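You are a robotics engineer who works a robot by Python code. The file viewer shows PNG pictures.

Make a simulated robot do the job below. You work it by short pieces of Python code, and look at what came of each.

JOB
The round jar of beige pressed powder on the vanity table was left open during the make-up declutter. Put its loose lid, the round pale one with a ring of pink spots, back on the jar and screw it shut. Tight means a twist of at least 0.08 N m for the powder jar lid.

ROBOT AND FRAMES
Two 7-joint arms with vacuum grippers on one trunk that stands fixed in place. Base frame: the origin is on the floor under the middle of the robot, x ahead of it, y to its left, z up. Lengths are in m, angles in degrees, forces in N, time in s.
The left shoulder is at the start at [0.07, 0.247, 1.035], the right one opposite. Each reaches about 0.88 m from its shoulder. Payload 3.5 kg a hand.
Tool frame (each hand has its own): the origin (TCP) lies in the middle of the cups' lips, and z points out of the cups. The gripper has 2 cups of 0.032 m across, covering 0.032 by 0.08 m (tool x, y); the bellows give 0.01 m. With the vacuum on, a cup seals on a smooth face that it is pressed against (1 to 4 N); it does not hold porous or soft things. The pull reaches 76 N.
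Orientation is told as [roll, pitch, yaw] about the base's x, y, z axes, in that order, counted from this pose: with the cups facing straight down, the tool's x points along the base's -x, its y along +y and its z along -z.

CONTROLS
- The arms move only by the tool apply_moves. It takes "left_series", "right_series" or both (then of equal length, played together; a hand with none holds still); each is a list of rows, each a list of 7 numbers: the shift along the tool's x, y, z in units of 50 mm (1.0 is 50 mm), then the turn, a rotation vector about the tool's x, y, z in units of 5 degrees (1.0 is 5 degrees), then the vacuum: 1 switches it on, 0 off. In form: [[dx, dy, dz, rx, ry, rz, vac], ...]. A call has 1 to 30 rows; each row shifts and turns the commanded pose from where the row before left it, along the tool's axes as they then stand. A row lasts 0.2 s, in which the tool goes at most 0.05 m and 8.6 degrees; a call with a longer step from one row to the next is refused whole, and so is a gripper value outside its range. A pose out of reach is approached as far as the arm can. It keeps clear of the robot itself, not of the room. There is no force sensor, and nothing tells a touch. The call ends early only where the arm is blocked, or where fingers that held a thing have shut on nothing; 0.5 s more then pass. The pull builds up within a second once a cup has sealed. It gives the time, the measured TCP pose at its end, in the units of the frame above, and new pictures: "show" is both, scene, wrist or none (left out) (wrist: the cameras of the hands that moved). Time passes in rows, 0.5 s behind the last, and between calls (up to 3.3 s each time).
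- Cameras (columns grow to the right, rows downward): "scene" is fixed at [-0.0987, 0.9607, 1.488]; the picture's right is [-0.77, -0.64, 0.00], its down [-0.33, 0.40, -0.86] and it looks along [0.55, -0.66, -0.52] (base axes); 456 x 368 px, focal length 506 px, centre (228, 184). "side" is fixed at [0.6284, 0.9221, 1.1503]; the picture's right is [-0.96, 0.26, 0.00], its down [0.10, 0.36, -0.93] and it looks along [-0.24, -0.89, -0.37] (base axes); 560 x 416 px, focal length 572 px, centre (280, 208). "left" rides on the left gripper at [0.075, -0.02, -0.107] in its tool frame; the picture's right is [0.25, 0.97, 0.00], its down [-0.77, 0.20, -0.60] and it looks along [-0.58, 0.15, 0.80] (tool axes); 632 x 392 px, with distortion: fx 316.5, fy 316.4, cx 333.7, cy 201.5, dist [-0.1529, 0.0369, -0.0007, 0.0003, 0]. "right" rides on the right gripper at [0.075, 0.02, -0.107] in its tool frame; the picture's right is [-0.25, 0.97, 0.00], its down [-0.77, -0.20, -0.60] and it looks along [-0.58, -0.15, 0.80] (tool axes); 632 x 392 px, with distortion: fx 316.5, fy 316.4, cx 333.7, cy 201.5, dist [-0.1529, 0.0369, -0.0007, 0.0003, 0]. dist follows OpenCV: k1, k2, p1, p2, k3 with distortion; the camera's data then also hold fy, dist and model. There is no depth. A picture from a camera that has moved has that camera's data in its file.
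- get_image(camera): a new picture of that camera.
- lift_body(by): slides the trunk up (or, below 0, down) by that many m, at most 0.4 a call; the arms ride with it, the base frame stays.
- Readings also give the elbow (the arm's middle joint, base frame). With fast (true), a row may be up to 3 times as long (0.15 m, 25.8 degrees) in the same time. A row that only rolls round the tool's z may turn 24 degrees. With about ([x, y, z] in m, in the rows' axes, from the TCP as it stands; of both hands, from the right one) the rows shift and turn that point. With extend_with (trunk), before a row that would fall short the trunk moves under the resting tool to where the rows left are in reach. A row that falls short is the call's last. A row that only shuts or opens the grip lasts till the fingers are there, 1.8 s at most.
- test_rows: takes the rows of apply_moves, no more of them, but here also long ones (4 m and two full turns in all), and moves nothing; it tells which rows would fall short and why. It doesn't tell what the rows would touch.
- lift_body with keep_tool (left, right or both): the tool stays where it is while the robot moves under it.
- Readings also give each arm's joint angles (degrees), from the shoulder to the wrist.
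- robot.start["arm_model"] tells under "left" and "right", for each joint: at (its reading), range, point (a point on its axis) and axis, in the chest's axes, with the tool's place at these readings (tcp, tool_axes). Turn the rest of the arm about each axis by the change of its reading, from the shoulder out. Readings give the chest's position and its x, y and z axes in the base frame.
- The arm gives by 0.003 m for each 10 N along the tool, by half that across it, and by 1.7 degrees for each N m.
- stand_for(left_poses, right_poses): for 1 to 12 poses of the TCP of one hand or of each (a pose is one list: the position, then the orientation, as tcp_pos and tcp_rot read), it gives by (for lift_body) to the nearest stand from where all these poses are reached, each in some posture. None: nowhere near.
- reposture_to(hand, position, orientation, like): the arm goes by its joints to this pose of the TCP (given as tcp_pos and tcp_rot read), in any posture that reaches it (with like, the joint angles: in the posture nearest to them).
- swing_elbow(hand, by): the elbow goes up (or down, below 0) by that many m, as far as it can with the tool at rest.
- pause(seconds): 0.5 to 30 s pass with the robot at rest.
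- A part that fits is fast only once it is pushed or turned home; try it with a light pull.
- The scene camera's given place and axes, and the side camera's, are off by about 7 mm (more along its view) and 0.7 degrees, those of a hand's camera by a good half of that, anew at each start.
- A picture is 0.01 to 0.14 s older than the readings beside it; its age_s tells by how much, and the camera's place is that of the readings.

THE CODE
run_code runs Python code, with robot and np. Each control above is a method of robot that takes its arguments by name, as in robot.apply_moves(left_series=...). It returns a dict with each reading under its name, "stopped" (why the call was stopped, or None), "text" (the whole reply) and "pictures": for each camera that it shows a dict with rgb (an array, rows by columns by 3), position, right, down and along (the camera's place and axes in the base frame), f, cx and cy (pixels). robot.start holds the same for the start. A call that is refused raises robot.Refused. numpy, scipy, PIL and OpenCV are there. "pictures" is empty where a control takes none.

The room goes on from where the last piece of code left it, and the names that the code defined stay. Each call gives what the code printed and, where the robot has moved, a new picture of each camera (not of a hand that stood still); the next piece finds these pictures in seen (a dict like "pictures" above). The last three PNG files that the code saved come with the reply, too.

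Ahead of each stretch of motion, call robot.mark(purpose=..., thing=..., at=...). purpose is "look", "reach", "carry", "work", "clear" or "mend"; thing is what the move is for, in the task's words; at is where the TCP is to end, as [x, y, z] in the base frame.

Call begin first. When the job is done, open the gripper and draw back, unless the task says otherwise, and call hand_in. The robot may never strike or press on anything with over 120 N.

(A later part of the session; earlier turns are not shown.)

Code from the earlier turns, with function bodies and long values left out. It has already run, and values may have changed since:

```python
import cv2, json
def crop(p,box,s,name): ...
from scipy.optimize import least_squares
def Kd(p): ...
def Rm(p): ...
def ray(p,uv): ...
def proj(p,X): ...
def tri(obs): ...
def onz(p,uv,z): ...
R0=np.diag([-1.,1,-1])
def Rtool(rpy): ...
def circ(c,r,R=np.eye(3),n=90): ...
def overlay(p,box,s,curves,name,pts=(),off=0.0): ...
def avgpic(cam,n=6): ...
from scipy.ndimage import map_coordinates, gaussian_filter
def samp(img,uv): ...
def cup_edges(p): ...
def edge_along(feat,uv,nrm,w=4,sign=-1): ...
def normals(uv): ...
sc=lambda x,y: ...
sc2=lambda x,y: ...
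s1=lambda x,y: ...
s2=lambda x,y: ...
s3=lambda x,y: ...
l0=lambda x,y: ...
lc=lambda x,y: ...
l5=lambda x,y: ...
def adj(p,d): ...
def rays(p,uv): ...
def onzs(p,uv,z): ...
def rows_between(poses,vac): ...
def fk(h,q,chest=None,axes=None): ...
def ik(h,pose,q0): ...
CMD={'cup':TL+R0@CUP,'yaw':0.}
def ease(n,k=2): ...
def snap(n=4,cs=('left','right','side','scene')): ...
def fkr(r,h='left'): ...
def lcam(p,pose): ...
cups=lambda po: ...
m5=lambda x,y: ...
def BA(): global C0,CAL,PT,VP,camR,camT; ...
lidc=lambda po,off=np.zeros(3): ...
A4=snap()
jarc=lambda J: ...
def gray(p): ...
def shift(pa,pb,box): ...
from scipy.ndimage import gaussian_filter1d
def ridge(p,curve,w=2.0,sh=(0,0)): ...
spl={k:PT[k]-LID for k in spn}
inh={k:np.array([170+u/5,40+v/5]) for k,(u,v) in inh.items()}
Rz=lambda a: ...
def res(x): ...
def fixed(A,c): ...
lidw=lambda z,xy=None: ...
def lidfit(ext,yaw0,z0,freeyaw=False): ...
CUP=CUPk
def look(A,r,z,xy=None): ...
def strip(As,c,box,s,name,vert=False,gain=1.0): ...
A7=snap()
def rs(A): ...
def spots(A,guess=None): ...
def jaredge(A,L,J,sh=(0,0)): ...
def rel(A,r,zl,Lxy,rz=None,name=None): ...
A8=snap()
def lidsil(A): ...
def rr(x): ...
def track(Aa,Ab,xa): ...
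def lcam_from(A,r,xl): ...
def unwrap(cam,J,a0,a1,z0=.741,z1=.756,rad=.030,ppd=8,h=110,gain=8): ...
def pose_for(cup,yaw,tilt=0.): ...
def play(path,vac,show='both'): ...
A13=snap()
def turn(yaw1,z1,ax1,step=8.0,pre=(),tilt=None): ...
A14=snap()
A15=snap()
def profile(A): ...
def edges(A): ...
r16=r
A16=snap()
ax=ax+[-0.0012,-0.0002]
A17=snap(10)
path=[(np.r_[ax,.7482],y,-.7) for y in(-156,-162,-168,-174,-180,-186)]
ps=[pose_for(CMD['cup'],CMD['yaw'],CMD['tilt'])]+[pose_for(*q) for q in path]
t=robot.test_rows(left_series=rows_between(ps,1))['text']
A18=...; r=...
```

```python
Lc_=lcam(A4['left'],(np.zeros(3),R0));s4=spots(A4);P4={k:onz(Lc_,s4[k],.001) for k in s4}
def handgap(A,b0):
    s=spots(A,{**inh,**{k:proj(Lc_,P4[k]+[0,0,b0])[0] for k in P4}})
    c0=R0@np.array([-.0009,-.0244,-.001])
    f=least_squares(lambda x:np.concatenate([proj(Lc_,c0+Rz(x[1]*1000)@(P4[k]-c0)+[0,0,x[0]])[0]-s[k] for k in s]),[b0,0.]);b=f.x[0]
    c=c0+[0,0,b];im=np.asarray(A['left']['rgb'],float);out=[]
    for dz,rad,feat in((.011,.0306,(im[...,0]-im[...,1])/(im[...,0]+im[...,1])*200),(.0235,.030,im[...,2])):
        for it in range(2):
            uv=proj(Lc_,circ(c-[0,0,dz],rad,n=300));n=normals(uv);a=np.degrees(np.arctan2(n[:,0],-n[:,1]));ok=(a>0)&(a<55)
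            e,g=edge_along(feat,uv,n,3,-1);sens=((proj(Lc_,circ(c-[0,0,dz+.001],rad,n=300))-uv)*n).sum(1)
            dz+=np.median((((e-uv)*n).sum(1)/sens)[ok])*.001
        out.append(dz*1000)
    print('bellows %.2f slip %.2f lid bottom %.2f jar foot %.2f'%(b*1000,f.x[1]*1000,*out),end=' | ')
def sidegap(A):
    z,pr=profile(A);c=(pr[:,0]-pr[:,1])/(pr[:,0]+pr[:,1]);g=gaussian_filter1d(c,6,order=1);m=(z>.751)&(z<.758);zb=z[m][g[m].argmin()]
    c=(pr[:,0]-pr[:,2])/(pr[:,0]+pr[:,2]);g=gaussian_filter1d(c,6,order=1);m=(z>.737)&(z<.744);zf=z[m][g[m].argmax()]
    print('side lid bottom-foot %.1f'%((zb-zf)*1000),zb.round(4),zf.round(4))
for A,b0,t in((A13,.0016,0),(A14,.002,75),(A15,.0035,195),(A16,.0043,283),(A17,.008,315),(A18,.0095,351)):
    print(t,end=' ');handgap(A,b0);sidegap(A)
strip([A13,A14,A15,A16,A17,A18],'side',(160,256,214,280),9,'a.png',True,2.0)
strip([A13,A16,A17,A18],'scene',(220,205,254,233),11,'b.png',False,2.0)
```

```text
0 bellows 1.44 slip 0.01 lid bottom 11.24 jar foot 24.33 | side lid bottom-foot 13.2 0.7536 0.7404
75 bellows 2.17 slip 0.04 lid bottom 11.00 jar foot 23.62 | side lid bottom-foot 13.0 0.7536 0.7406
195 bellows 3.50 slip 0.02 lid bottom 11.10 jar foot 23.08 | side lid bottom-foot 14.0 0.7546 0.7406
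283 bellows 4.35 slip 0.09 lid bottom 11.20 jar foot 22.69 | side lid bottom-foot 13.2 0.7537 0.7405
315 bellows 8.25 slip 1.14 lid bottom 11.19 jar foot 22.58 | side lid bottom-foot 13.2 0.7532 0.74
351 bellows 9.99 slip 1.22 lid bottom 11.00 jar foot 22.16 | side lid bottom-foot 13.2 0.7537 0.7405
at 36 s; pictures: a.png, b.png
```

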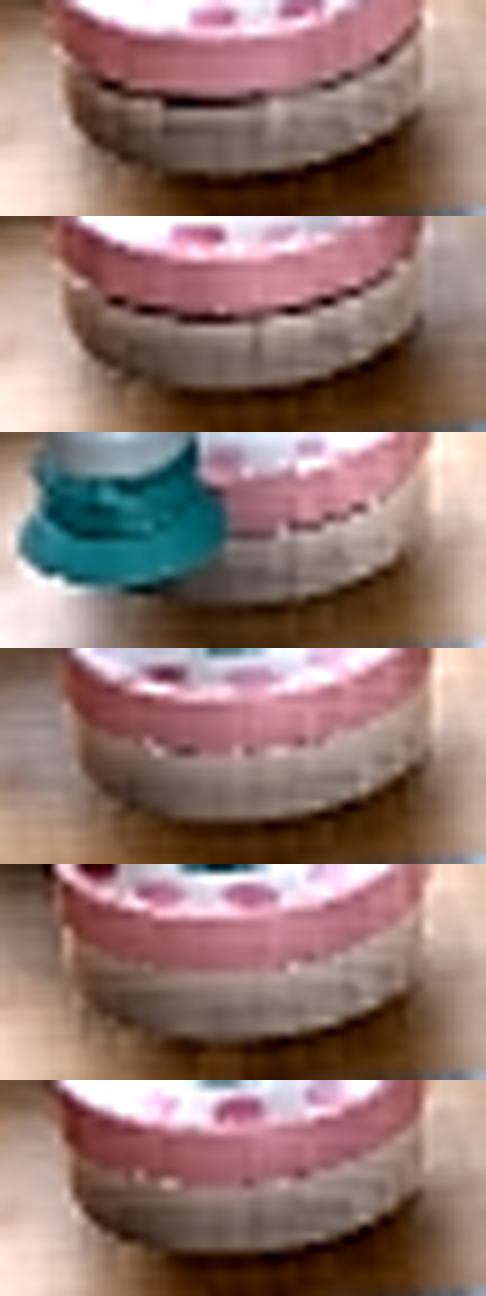

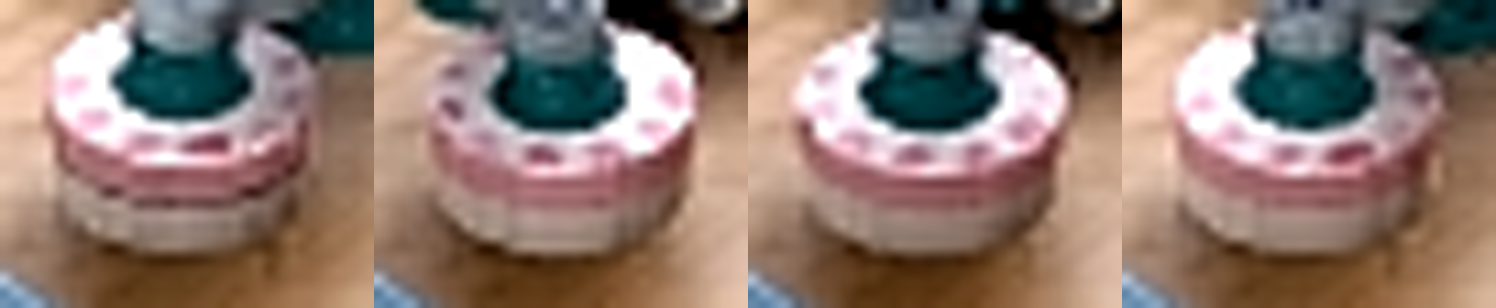

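```python
def spots5(A,b0):
    im=np.asarray(A['left']['rgb'],float);f=(im[...,0]-im[...,1])/(im[...,0]+im[...,1]);out={}
    for k,rad in(('sp0',(10.5,7)),('sp1',(8,5.2)),('sp9',(13,9.2)),('sp10',(12.5,8.6)),('sp8',(12,8.5)),('sp2',(9.5,6))):
        c=proj(Lc_,onz(Lc_,inh[k],.001)+[0,0,b0])[0];t=np.linspace(0,2*np.pi,49)[:-1];Q=Rz(13)[:2,:2];e0=np.c_[rad[0]*np.cos(t),rad[1]*np.sin(t)]@Q.T*(1+b0*7)
        for it in range(4):
            uv=c+e0;e,g=edge_along(f,uv,normals(uv),2.5,-1);c=np.array(cv2.fitEllipse(e[g>0.55*np.median(g)].astype(np.float32))[0])
        out[k]=c
    return out
def cupe(A,b0):
    im=np.asarray(A['left']['rgb'],float);f=im[...,1]-im[...,0];out=[]
    for s in(-1,1):
        uv=proj(Lc_,circ([0,s*.024,b0],.016,n=120));n=normals(uv);a=np.degrees(np.arctan2(n[:,0],-n[:,1]))
        e,g=edge_along(f,uv,n,3.5,-1);out.append(e[(a>(-85 if s<0 else -40))&(a<85)])
    return out
ref=spots5(A13,.0014);P5={k:onz(Lc_,ref[k],.0024) for k in ref};c0=R0@np.array([-.0009,-.0244,-.0024])
for A,b0,t in((A7,.0016,-1),(A8,.0018,-1),(A13,.0014,0),(A14,.0022,75),(A15,.0035,195),(A16,.0043,283),(A17,.0082,315),(A18,.01,351)):
    s=spots5(A,b0)
    f=least_squares(lambda x:np.concatenate([proj(Lc_,c0+Rz(x[3])@(P5[k]-c0)+x[:3]/1000)[0]-s[k] for k in s]),[0,0,b0*1000,0.])
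    es=cupe(A,b0)
    f2=least_squares(lambda x:np.concatenate([(np.linalg.norm(onzs(Lc_,e,x[2]/1000+(0.001 if sg<0 else 0))[:,:2]-x[:2]/1000-(Rz(x[3])@[0,sg*.024,0])[:2],axis=1)-(.0155 if sg<0 else .016))*1000 for sg,e in zip((-1,1),es)]),[0,0,b0*1000,0.],loss='soft_l1',f_scale=.1)
    print(t,'lid',f.x.round(2),f.fun.std().round(2),'yoke',f2.x.round(2),f2.fun.std().round(2))
```

```text
-1 lid [ 0.09  0.08 -0.05 -0.07] 0.27 yoke [ 0.01 -0.42  1.39 -0.91] 0.1
-1 lid [0.   0.13 0.34 0.14] 0.18 yoke [ 0.08 -0.4   1.47 -0.79] 0.13
0 lid [-0. -0.  0.  0.] 0.0 yoke [-0.19 -0.36  1.45 -0.54] 0.16
75 lid [0.08 0.15 0.57 0.17] 0.23 yoke [ 0.06 -0.43  1.87 -0.78] 0.12
195 lid [-0.05 -0.06  2.03 -0.24] 0.15 yoke [-0.18 -0.31  3.4  -0.5 ] 0.11
283 lid [0.11 0.16 2.67 0.31] 0.2 yoke [-0.02 -0.46  4.03 -0.47] 0.16
315 lid [ 0.35 -0.27  6.    0.58] 0.18 yoke [-0.55 -0.85  8.05  0.22] 0.17
351 lid [ 0.29 -0.27  7.92  0.69] 0.15 yoke [-0.43 -0.72  9.61  0.22] 0.22
at 36 s; pictures: none, as the robot has not moved
```

```python
ax=np.array([0.5664,0.1484])
path=[(np.r_[ax,.752],-186,-.5),(np.r_[ax,.755],-186,-.2),(np.r_[ax,.757],-186,0),(np.r_[ax,.763],-186,0),(np.r_[ax,.770],-186,0)]
ys=-186+126*ease(16,1)
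path+=[(np.r_[ax,.772],y,0) for y in ys]
robot.mark(purpose='reach',thing='powder jar lid',at=pose_for(*path[-1])[0].tolist())
r=play(path,0);r19=r
A19=snap(6)
look(A19,r,0.7650,np.array([.5660,.1480]));edges(A19)
```

```text
time 41.1
left_tcp_pos [0.5879, 0.1604, 0.7747]
left_tcp_rot [0.2, -0.2, -59.9]
left_joint angles [124.7, 0.3, 17.8, 90.7, 17.7, -33.8, -59.9]
chest position [0.0004, -0.0, 1.0338]
chest axes [[1.0, 0.0, -0.0001], [0.0, 1.0, -0.0001], [0.0001, 0.0001, 1.0]]
stopped None
["left joints allow a turn about the tool's z of: [130.0, -260.0]"]
cmd tcp [0.5871 0.1609 0.772 ] fk [0.5875 0.1602 0.774 ] [  0.1397  -0.2338 -59.8828]
top,lidbottom,shoulder,foot [0.762  0.7577 0.7526 0.7395] top-foot 0.0225 min 122.0 body 130.0 spots {'sp0': array([281.6, 130.6]), 'sp1': array([311.3, 159.7])}
at 41 s; pictures: scene, left, side, a.png, b.png, c.png
```

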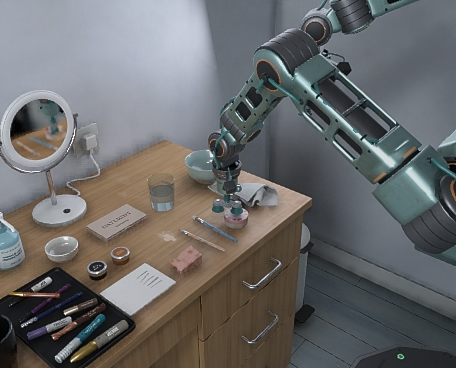

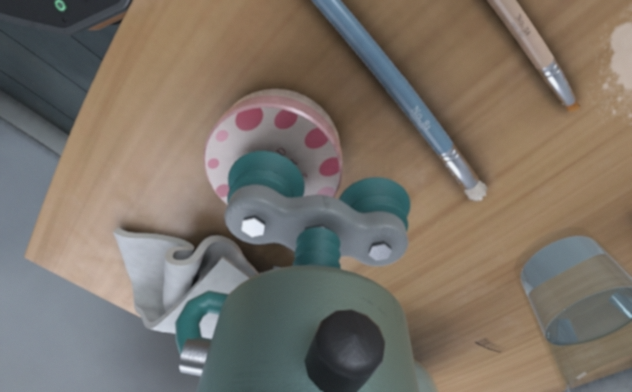

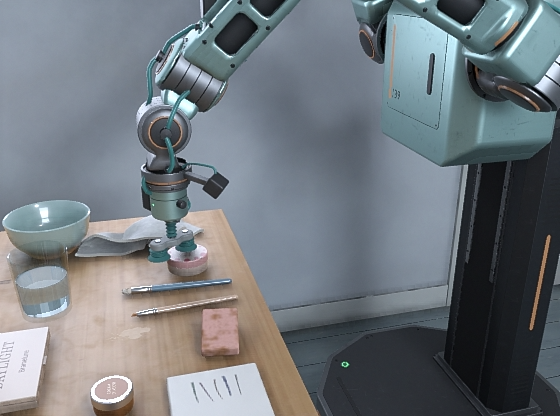

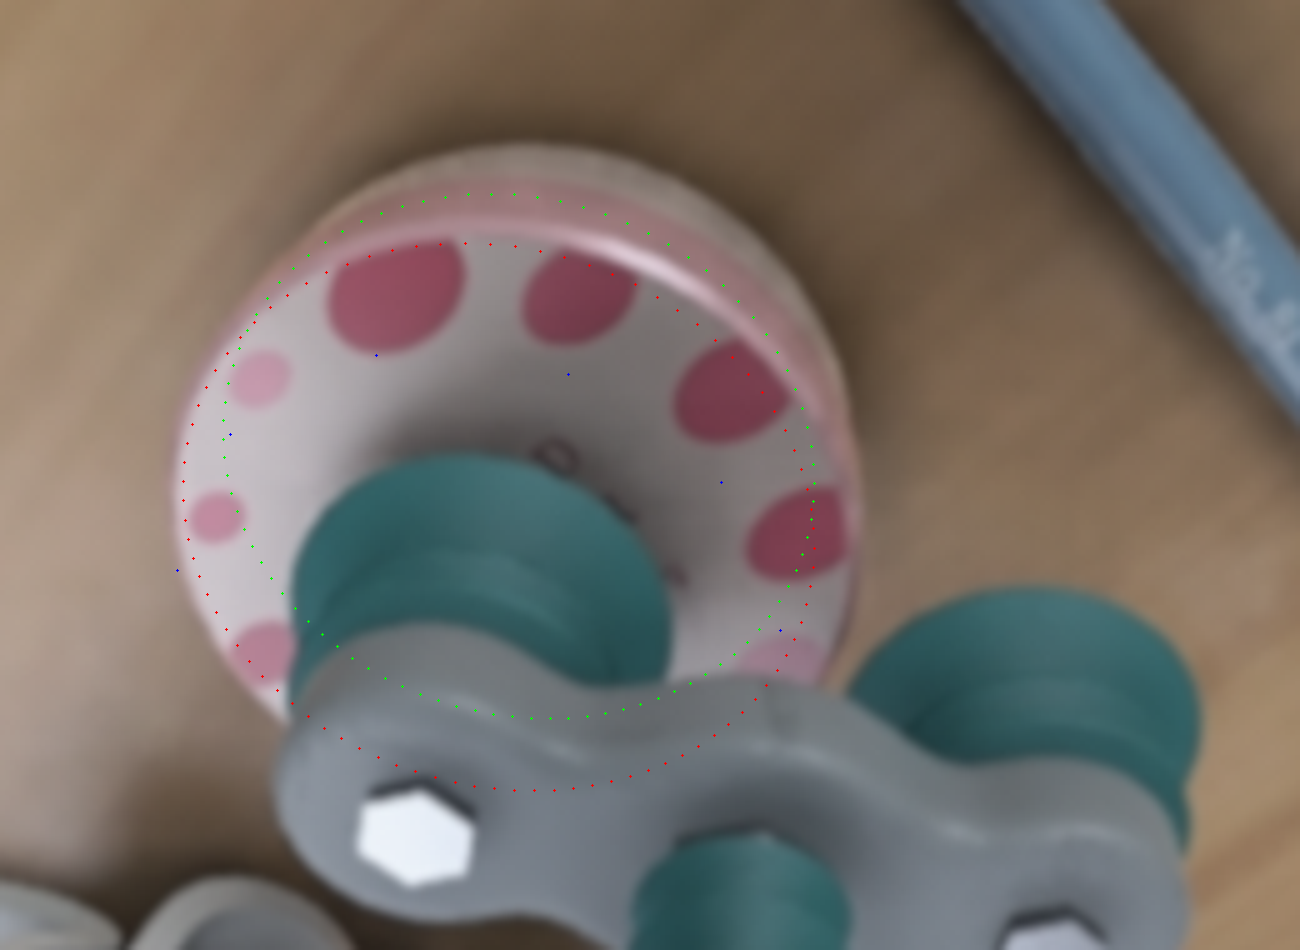

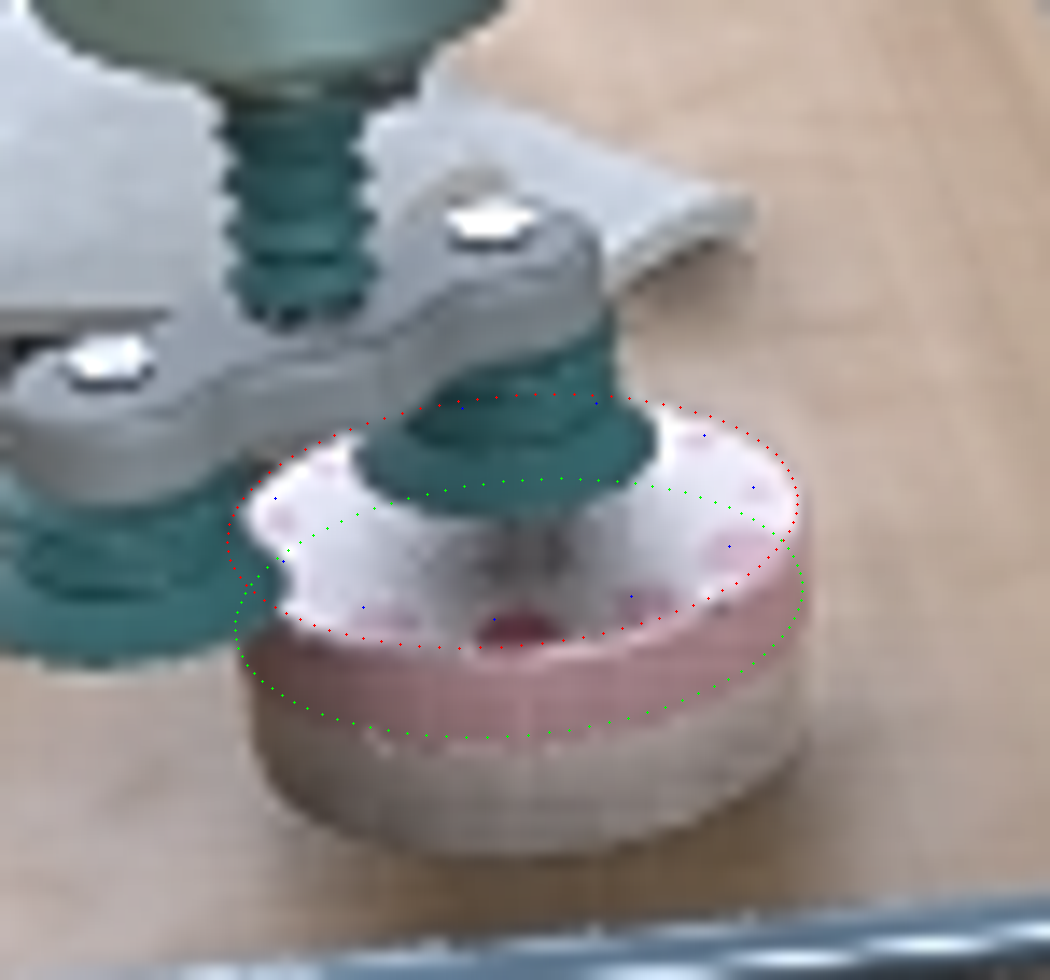

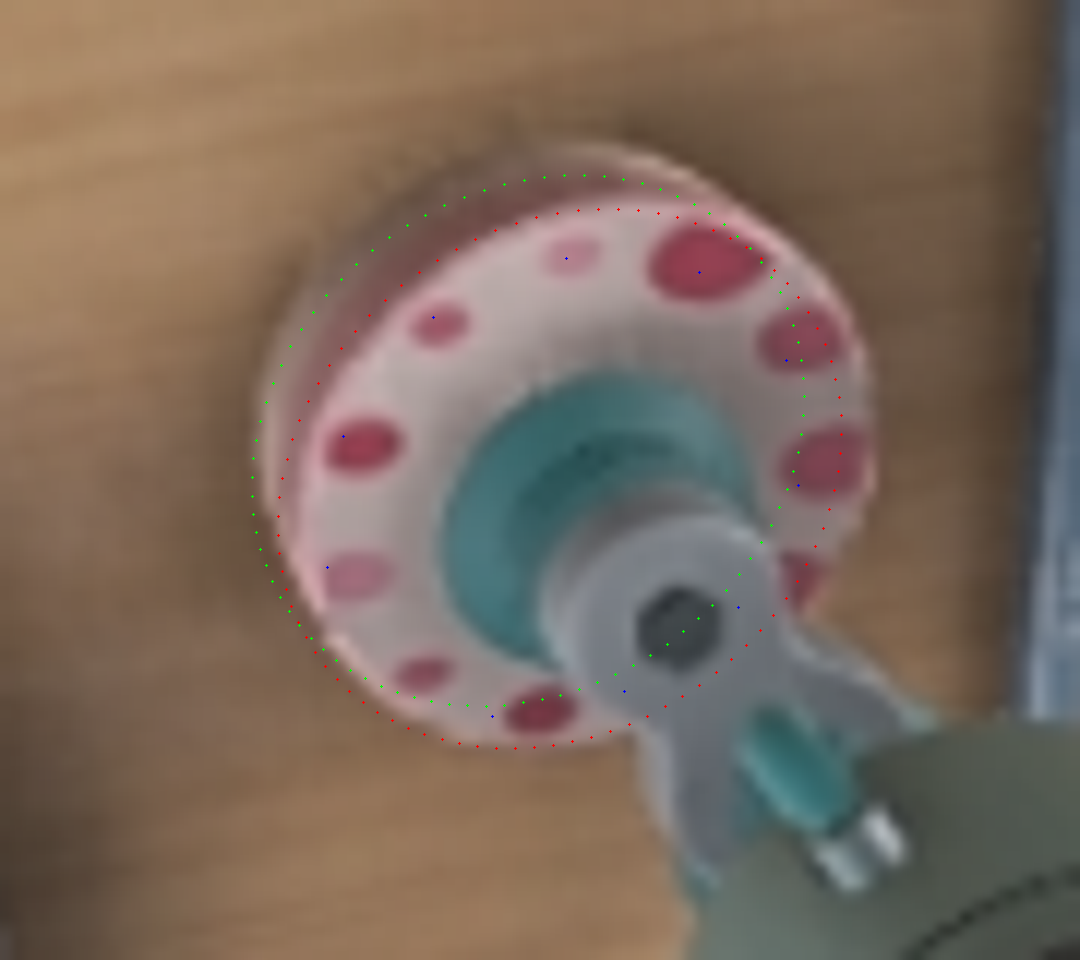

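```python
d=rs(A19)
x19=lidfit([('right',k,np.array((410+u/12,80+v/12))-d) for k,u,v in[('sp3',362,445),('sp4',440,325),('sp6',708,263),('sp1',425,675),('sp0',541,711),('sp8',825,464)]]+[('side','sp8',(150+518/14,215+631/14)),('side','sp0',(150+281/14,215+521/14))],83.6,.765,True)
po=fkr(r19);L=lcam(A19['left'],po)
hs={'sp6':(398,291),'sp7':(581,293),'sp8':(731,390),'sp9':(802,533),'sp4':(217,518)}
f=least_squares(lambda x:np.concatenate([proj(L,x[:3]+Rz(x[3])@spl[k])[0]-(170+u/5,60+v/5) for k,(u,v) in hs.items()]),[*x19[:3],83.])
cup=po[0]+po[1]@CUP;print(f.x,f.fun.std(),'lid-cup',f.x[:3]-cup)
dl=(f.x[:3]-cup)[:2]
assert np.linalg.norm(dl)<.004
ax=ax+0.5*(dl+(x19[:2]-ax));print(ax)
path=[(np.r_[ax,z],-60,t) for z,t in[(.767,0),(.7635,0),(.7610,0),(.7570,-.2),(.7525,-.5),(.7482,-.7),(.7475,-.7)]]
robot.mark(purpose='work',thing='powder jar lid',at=pose_for(*path[-1])[0].tolist())
r=play(path,[0,1,1,1,1,1,1]);r20=r
A20=snap(10)
look(A20,r,0.7650,x19[:2]);edges(A20)
```

```text
lid [0.566  0.1507 0.7652 0.104 ] minus jar [-0.0012  0.0056  0.0023] res [ 0.2  0.1  0.5 -0.5 -0.8 -0.4 -0.1 -0.6  0.   0.1  0.2 -0.4 -0.3 -0.6
 -1.6 -0.1  0. ]
[ 0.5667  0.1503  0.7659 83.673 ] 0.5677550414385383 lid-cup [-0.      0.0026 -0.0081]
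[0.5662 0.1509]
time 42.7
left_tcp_pos [0.5875, 0.1609, 0.7615]
left_tcp_rot [-0.3, -0.2, -59.9]
left_joint angles [122.5, 0.2, 17.3, 89.3, 17.1, -33.5, -60.1]
chest position [-0.0033, -0.0012, 1.0338]
chest axes [[1.0, 0.0, 0.0026], [0.0, 1.0, 0.0009], [-0.0026, -0.0009, 1.0]]
stopped None
["left joints allow a turn about the tool's z of: [130.0, -260.0]"]
cmd tcp [0.5868 0.1634 0.7478] fk [0.5863 0.1603 0.7602] [ -0.314   -0.2005 -59.8636]
top,lidbottom,shoulder,foot [0.762  0.7539 0.7516 0.7393] top-foot 0.0227 min 118.0 body 131.0 spots {'sp0': array([279.7, 134.7]), 'sp1': array([314.8, 155.8])}
at 43 s; pictures: scene, left, side, a.png, b.png, c.png
```

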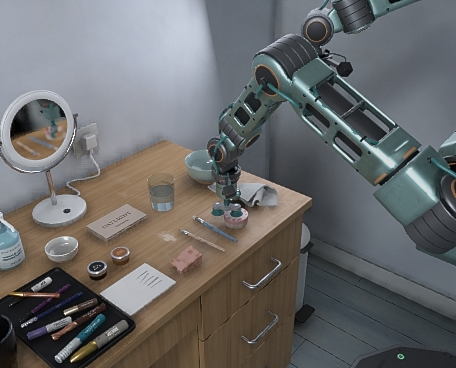

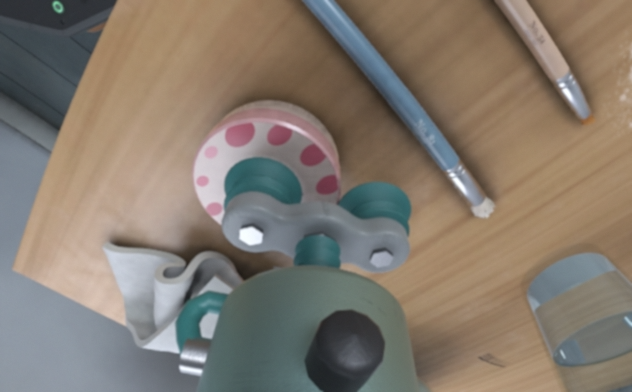

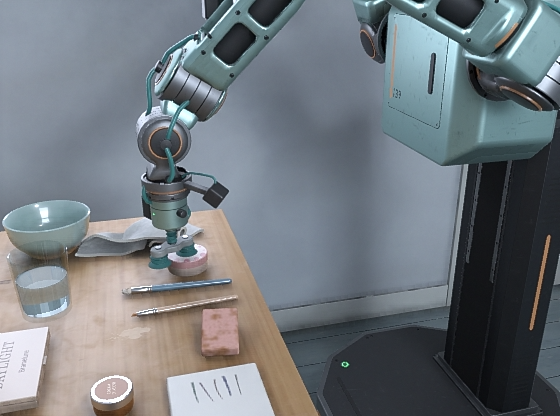

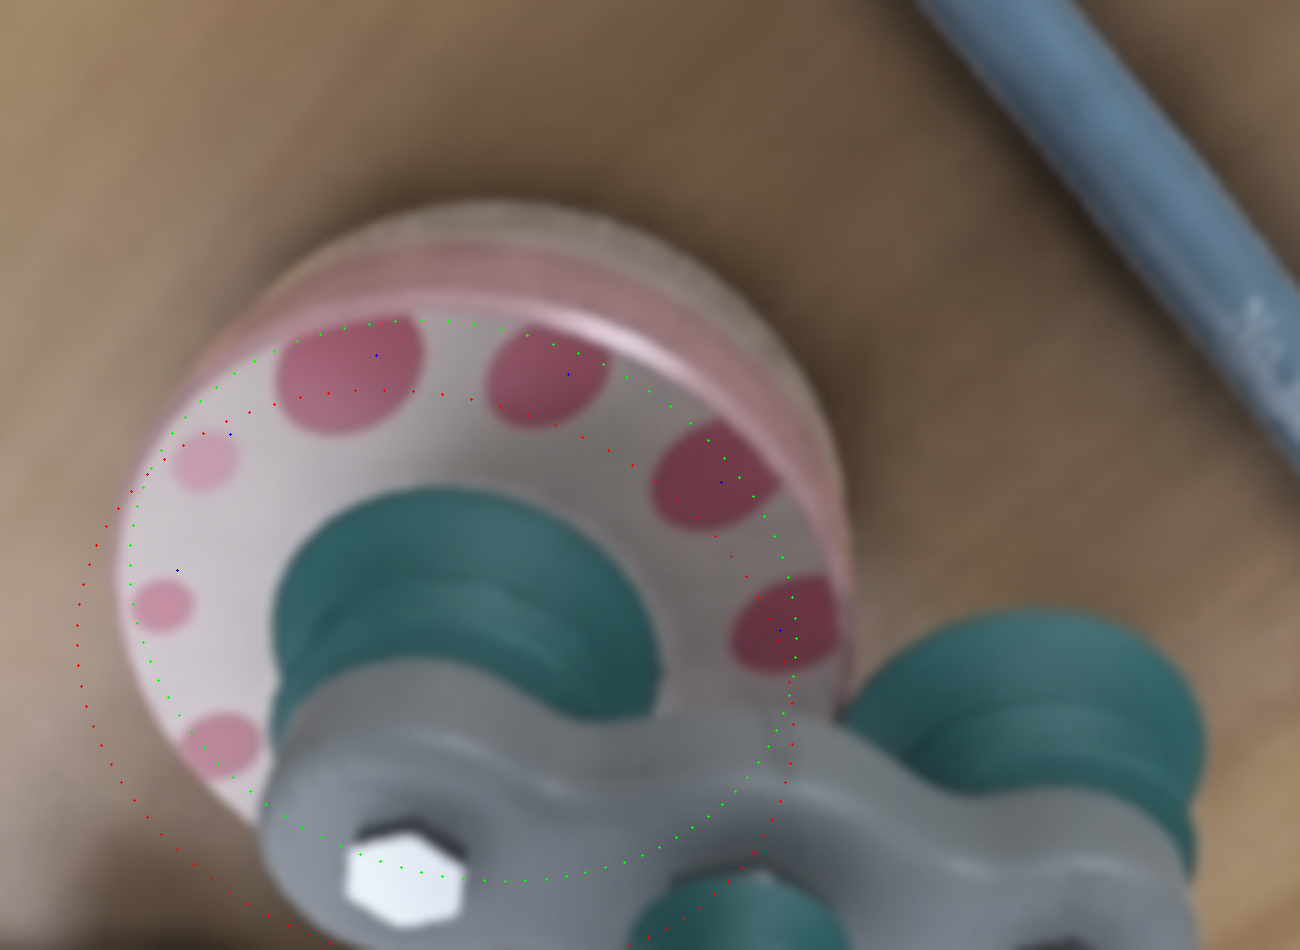

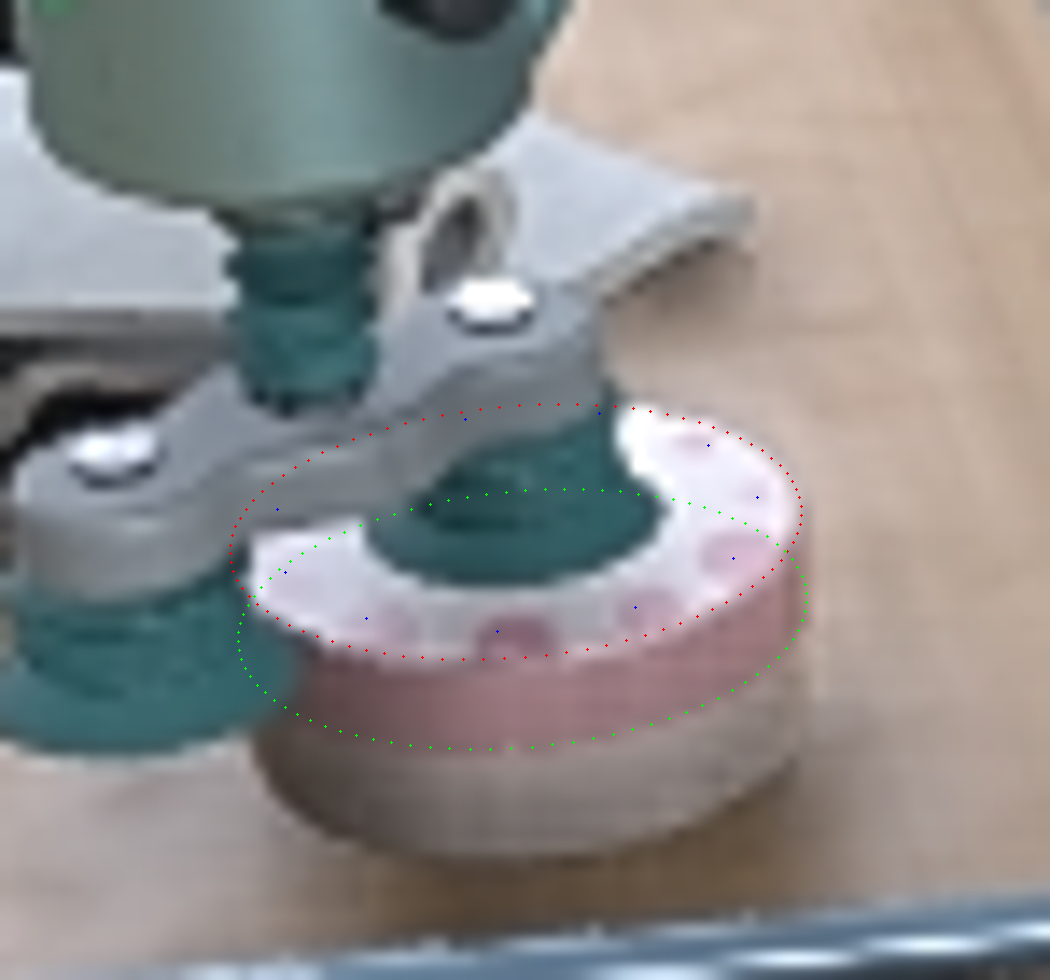

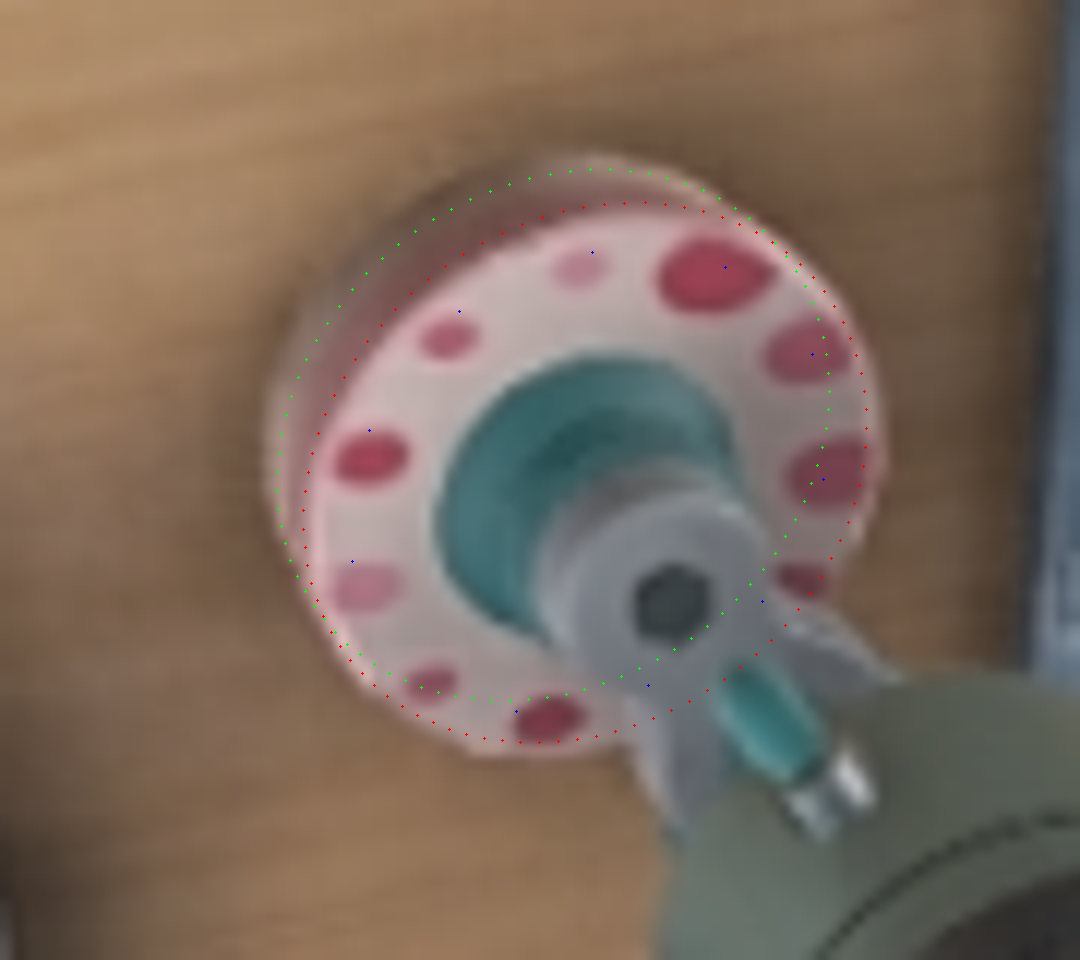

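```python
def lidpose2(A,x0):
    # lid pose in the tool (shift xyz in mm, turn in degrees) by matching its printed face to A20
    def feat(A):
        im=np.asarray(A['left']['rgb'],float);return gaussian_filter((im[...,0]-im[...,1])/(im[...,0]+im[...,1]),1.0)
    a,rr_=np.meshgrid(np.radians(np.arange(85,285,1.)),np.arange(.020,.0302,.0004));Q=np.c_[(rr_*np.cos(a)).ravel(),(rr_*np.sin(a)).ravel(),0*a.ravel()]
    t=samp(feat(A20),proj(Lc_,c20+Q));F=feat(A)
    def rs_(x):
        v=samp(F,proj(Lc_,c20+x[:3]/1000+Q@Rz(x[3]).T));return (v-v.mean())/v.std()-(t-t.mean())/t.std()
    best=min((least_squares(rs_,np.array([.01,.01,dz,th+.01]),diff_step=None) for dz in(0.01,3,6) for th in x0),key=lambda f:f.cost)
    return best.x,best.fun.std()
hs={'sp6':(351,370),'sp7':(548,371),'sp8':(716,473),'sp9':(791,623),'sp4':(163,606),'sp3':(220,746)}
f=least_squares(lambda x:np.r_[np.concatenate([proj(Lc_,x[:3]+Rz(x[3])@spl[k])[0]-(170+u/5,60+v/5) for k,(u,v) in hs.items()]),(x[2]-.005)/.001],[0,-.024,.005,143.])
c20=f.x[:3];print(f.x,f.fun.std())
def gap2(A,c):
    im=np.asarray(A['left']['rgb'],float);out=[]
    for dz,rad,feat in((.011,.0306,(im[...,0]-im[...,1])/(im[...,0]+im[...,1])*200),(.0225,.030,im[...,2])):
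        for it in range(3):
            uv=proj(Lc_,circ(c-[0,0,dz],rad,n=300));n=normals(uv);a=np.degrees(np.arctan2(n[:,0],-n[:,1]));ok=(a>0)&(a<55)
            e,g=edge_along(feat,uv,n,3,-1);sens=((proj(Lc_,circ(c-[0,0,dz+.001],rad,n=300))-uv)*n).sum(1)
            dz+=np.mean((((e-uv)*n).sum(1)/sens)[ok])*.001
        out.append(dz*1000)
    print('lid bottom %.2f foot %.2f diff %.2f'%(*out,out[1]-out[0]))
gap2(A20,c20);gap2(A19,c20-[0,0,.013])
tcp,R=pose_for(CMD['cup'],CMD['yaw'],CMD['tilt']);old=CUP.copy();CUP=np.r_[(R0@c20)[:2],0];CMD['cup']=CMD['cup']+R@(CUP-old)
print(CUP,CMD,pose_for(CMD['cup'],CMD['yaw'],CMD['tilt'])[0]-tcp)
assert np.linalg.norm(CUP-old)<.004
ax=0.5*(CMD['cup'][:2]+np.array([.5666,.1510]))
r=turn(-105,0.7485,ax,step=6.5);r21=r
A21=snap(10);look(A21,r,0.7650,x19[:2]);edges(A21)
x,sd=lidpose2(A21,[0,10,20,30,40]);print(x,sd);gap2(A21,c20+x[:3]/1000)
```

```text
[ -0.0011  -0.0234   0.0053 143.6045] 0.5799591442198505
lid bottom 10.27 foot 21.44 diff 11.17
lid bottom 13.37 foot 24.70 diff 11.32
[ 0.0011 -0.0234  0.    ] {'cup': array([0.566 , 0.1526, 0.7475]), 'yaw': -60, 'tilt': -0.7} [ 0. -0.  0.]
time 44.5
left_tcp_pos [0.5889, 0.1442, 0.7576]
left_tcp_rot [-0.1, 0.0, -104.4]
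left_joint angles [123.2, -6.4, 10.6, 88.6, 6.4, -34.6, -97.0]
chest position [-0.0022, -0.0006, 1.0341]
chest axes [[1.0, 0.0, 0.0016], [0.0, 1.0, 0.0005], [-0.0016, -0.0005, 1.0]]
stopped None
["left joints allow a turn about the tool's z of: [90.0, -310.0]"]
cmd tcp [0.5886 0.1447 0.7488] fk [0.5881 0.1438 0.7572] [  -0.1382   -0.0793 -104.5179]
top,lidbottom,shoulder,foot [0.762  0.7573 0.7514 0.739 ] top-foot 0.0230 min 124.0 body 136.0 spots {'sp0': array([279. , 137.8]), 'sp1': array([314.3, 156.7])}
[0.1418 0.0818 2.984  0.4629] 0.3442472771746973
lid bottom 10.54 foot 21.61 diff 11.08
at 44 s; pictures: scene, left, side, a.png, b.png, c.png
```

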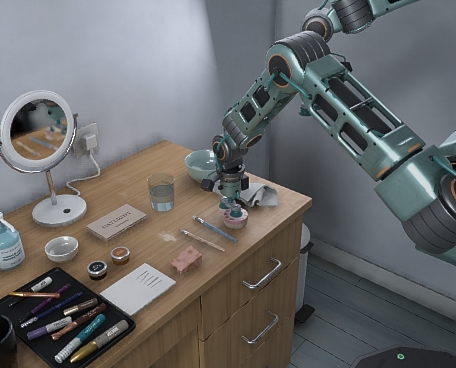

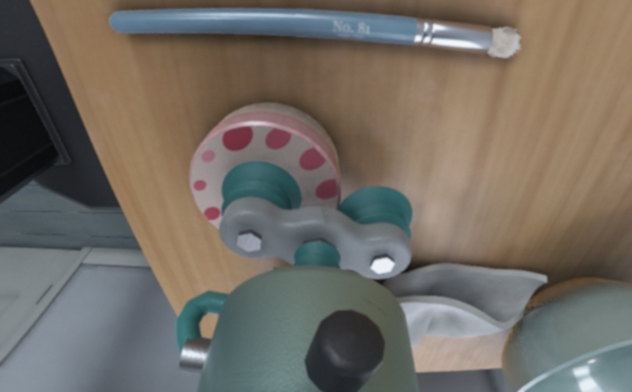

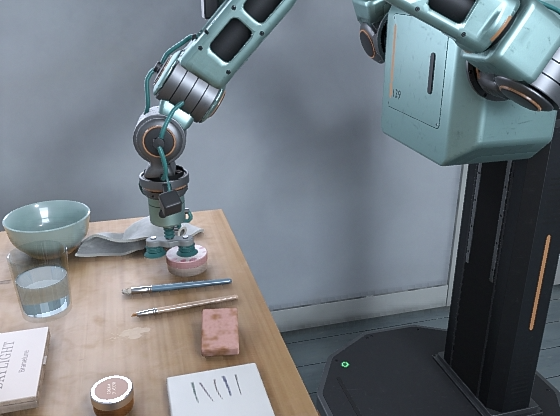

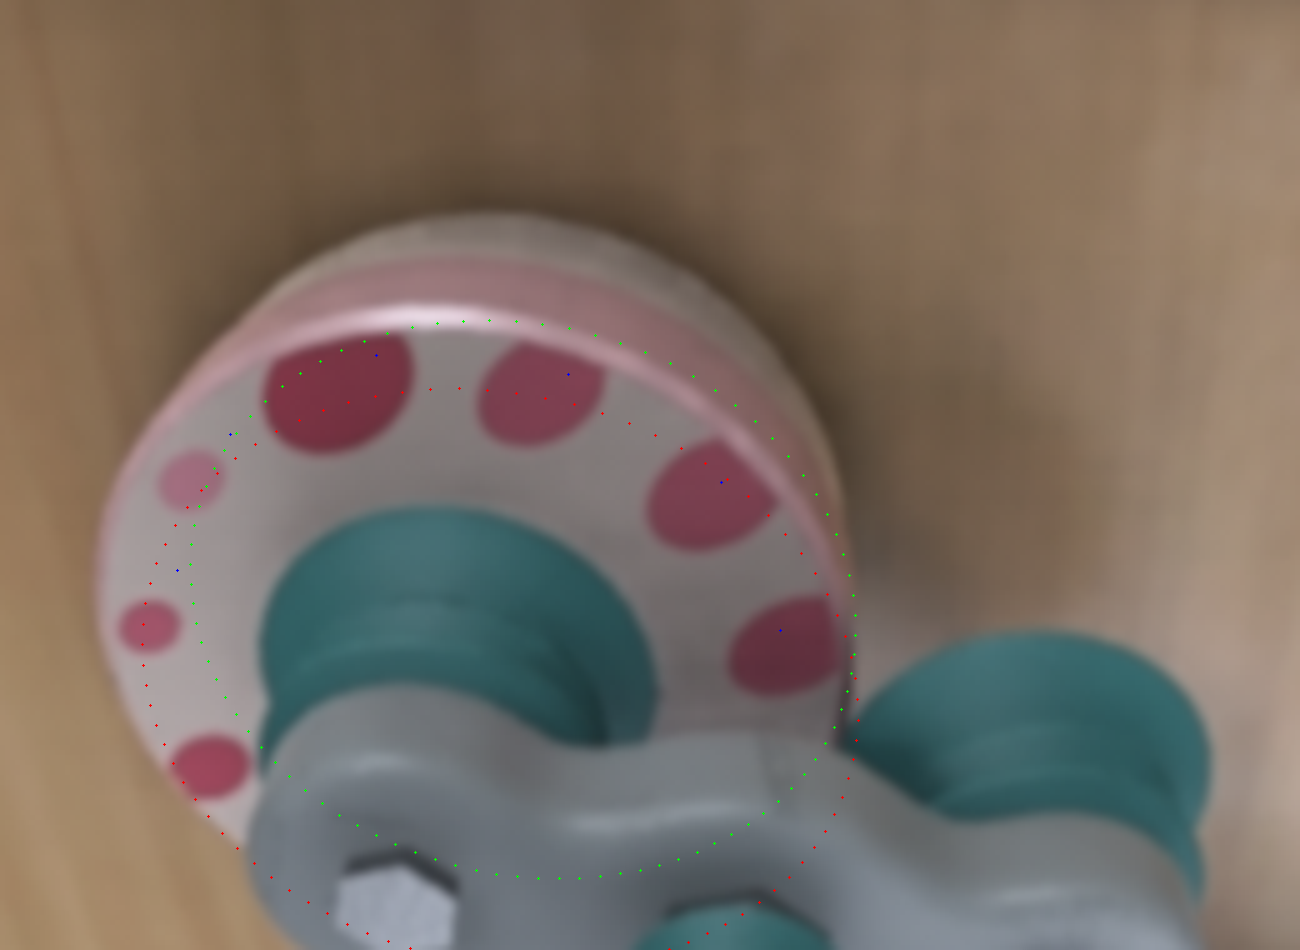

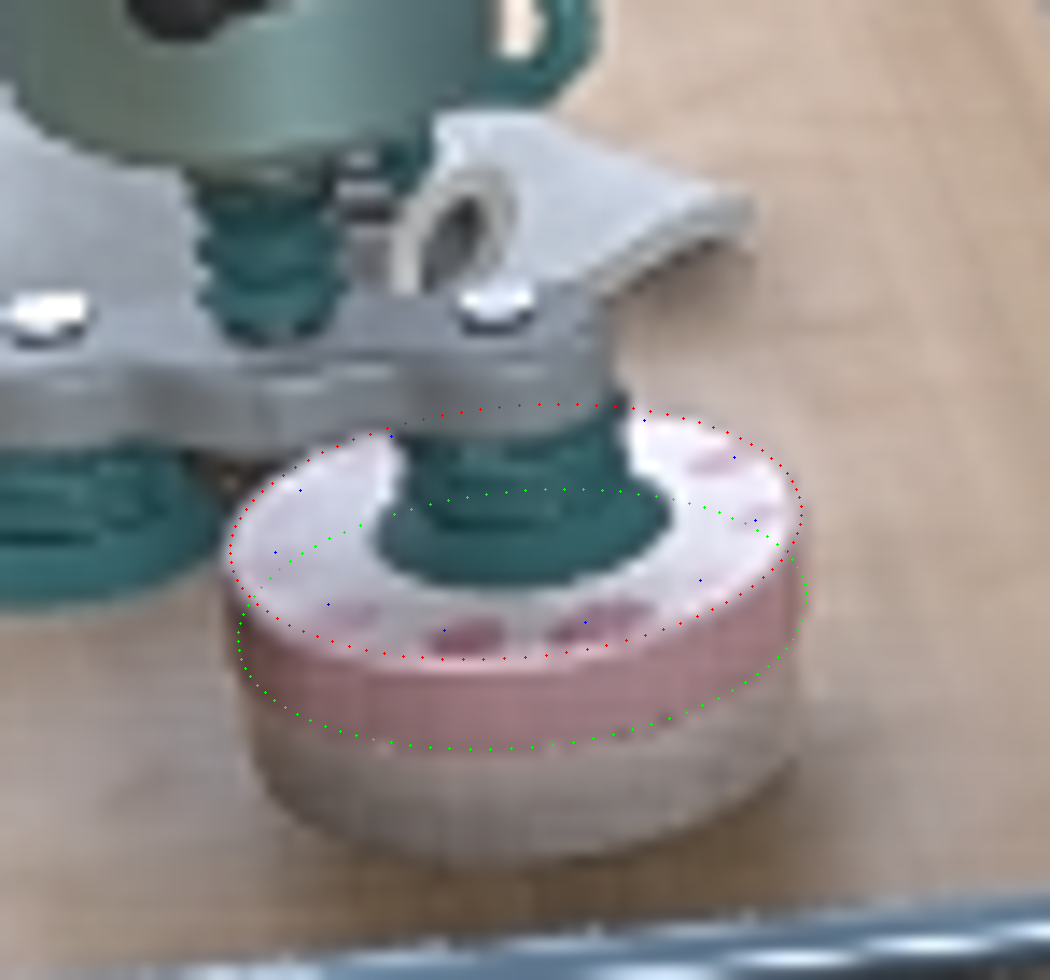

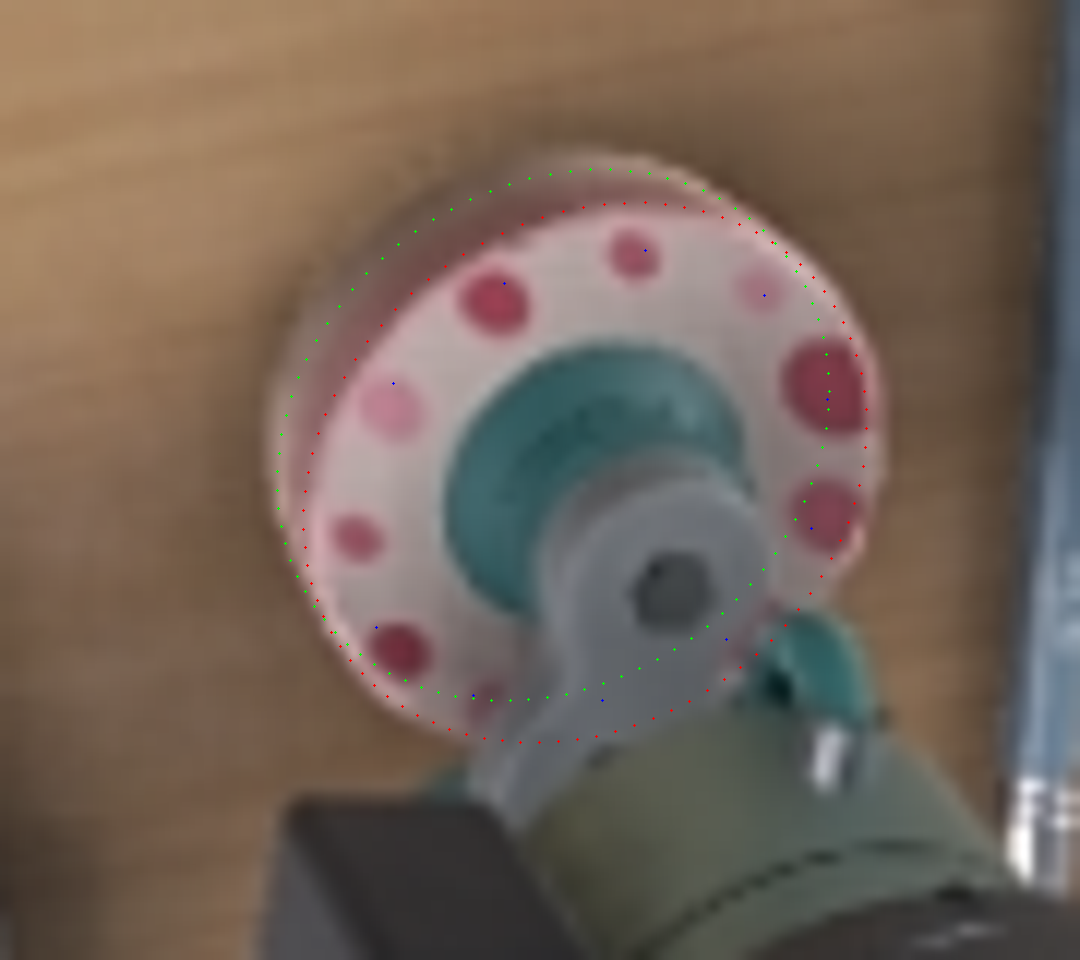

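```python
r=turn(-135,0.7468,ax,step=6);r22=r
A22=snap(10);look(A22,r,0.7650,x19[:2]);edges(A22)
x,sd=lidpose2(A22,[0,10,20,30]);print(x,sd);gap2(A22,c20+x[:3]/1000)
```

```text
time 45.9
left_tcp_pos [0.5816, 0.1316, 0.7553]
left_tcp_rot [-0.2, 0.1, -134.9]
left_joint angles [124.1, -11.5, 5.4, 89.6, -2.2, -34.0, -121.2]
chest position [-0.002, -0.0006, 1.0341]
chest axes [[1.0, 0.0, 0.0013], [0.0, 1.0, 0.0004], [-0.0013, -0.0004, 1.0]]
stopped None
["left joints allow a turn about the tool's z of: [60.0, -330.0]"]
cmd tcp [0.5821 0.1346 0.7471] fk [0.5817 0.1323 0.7553] [  -0.2403    0.0066 -134.9663]
top,lidbottom,shoulder,foot [0.762  0.7575 0.7522 0.7397] top-foot 0.0223 min 127.0 body 136.0 spots {'sp0': array([278.6, 139.5]), 'sp1': array([312.4, 156.5])}
[0.1178 0.0737 4.6776 0.4553] 0.33234515963146494
lid bottom 10.45 foot 21.41 diff 10.96
at 46 s; pictures: scene, left, side, a.png, b.png, c.png
```

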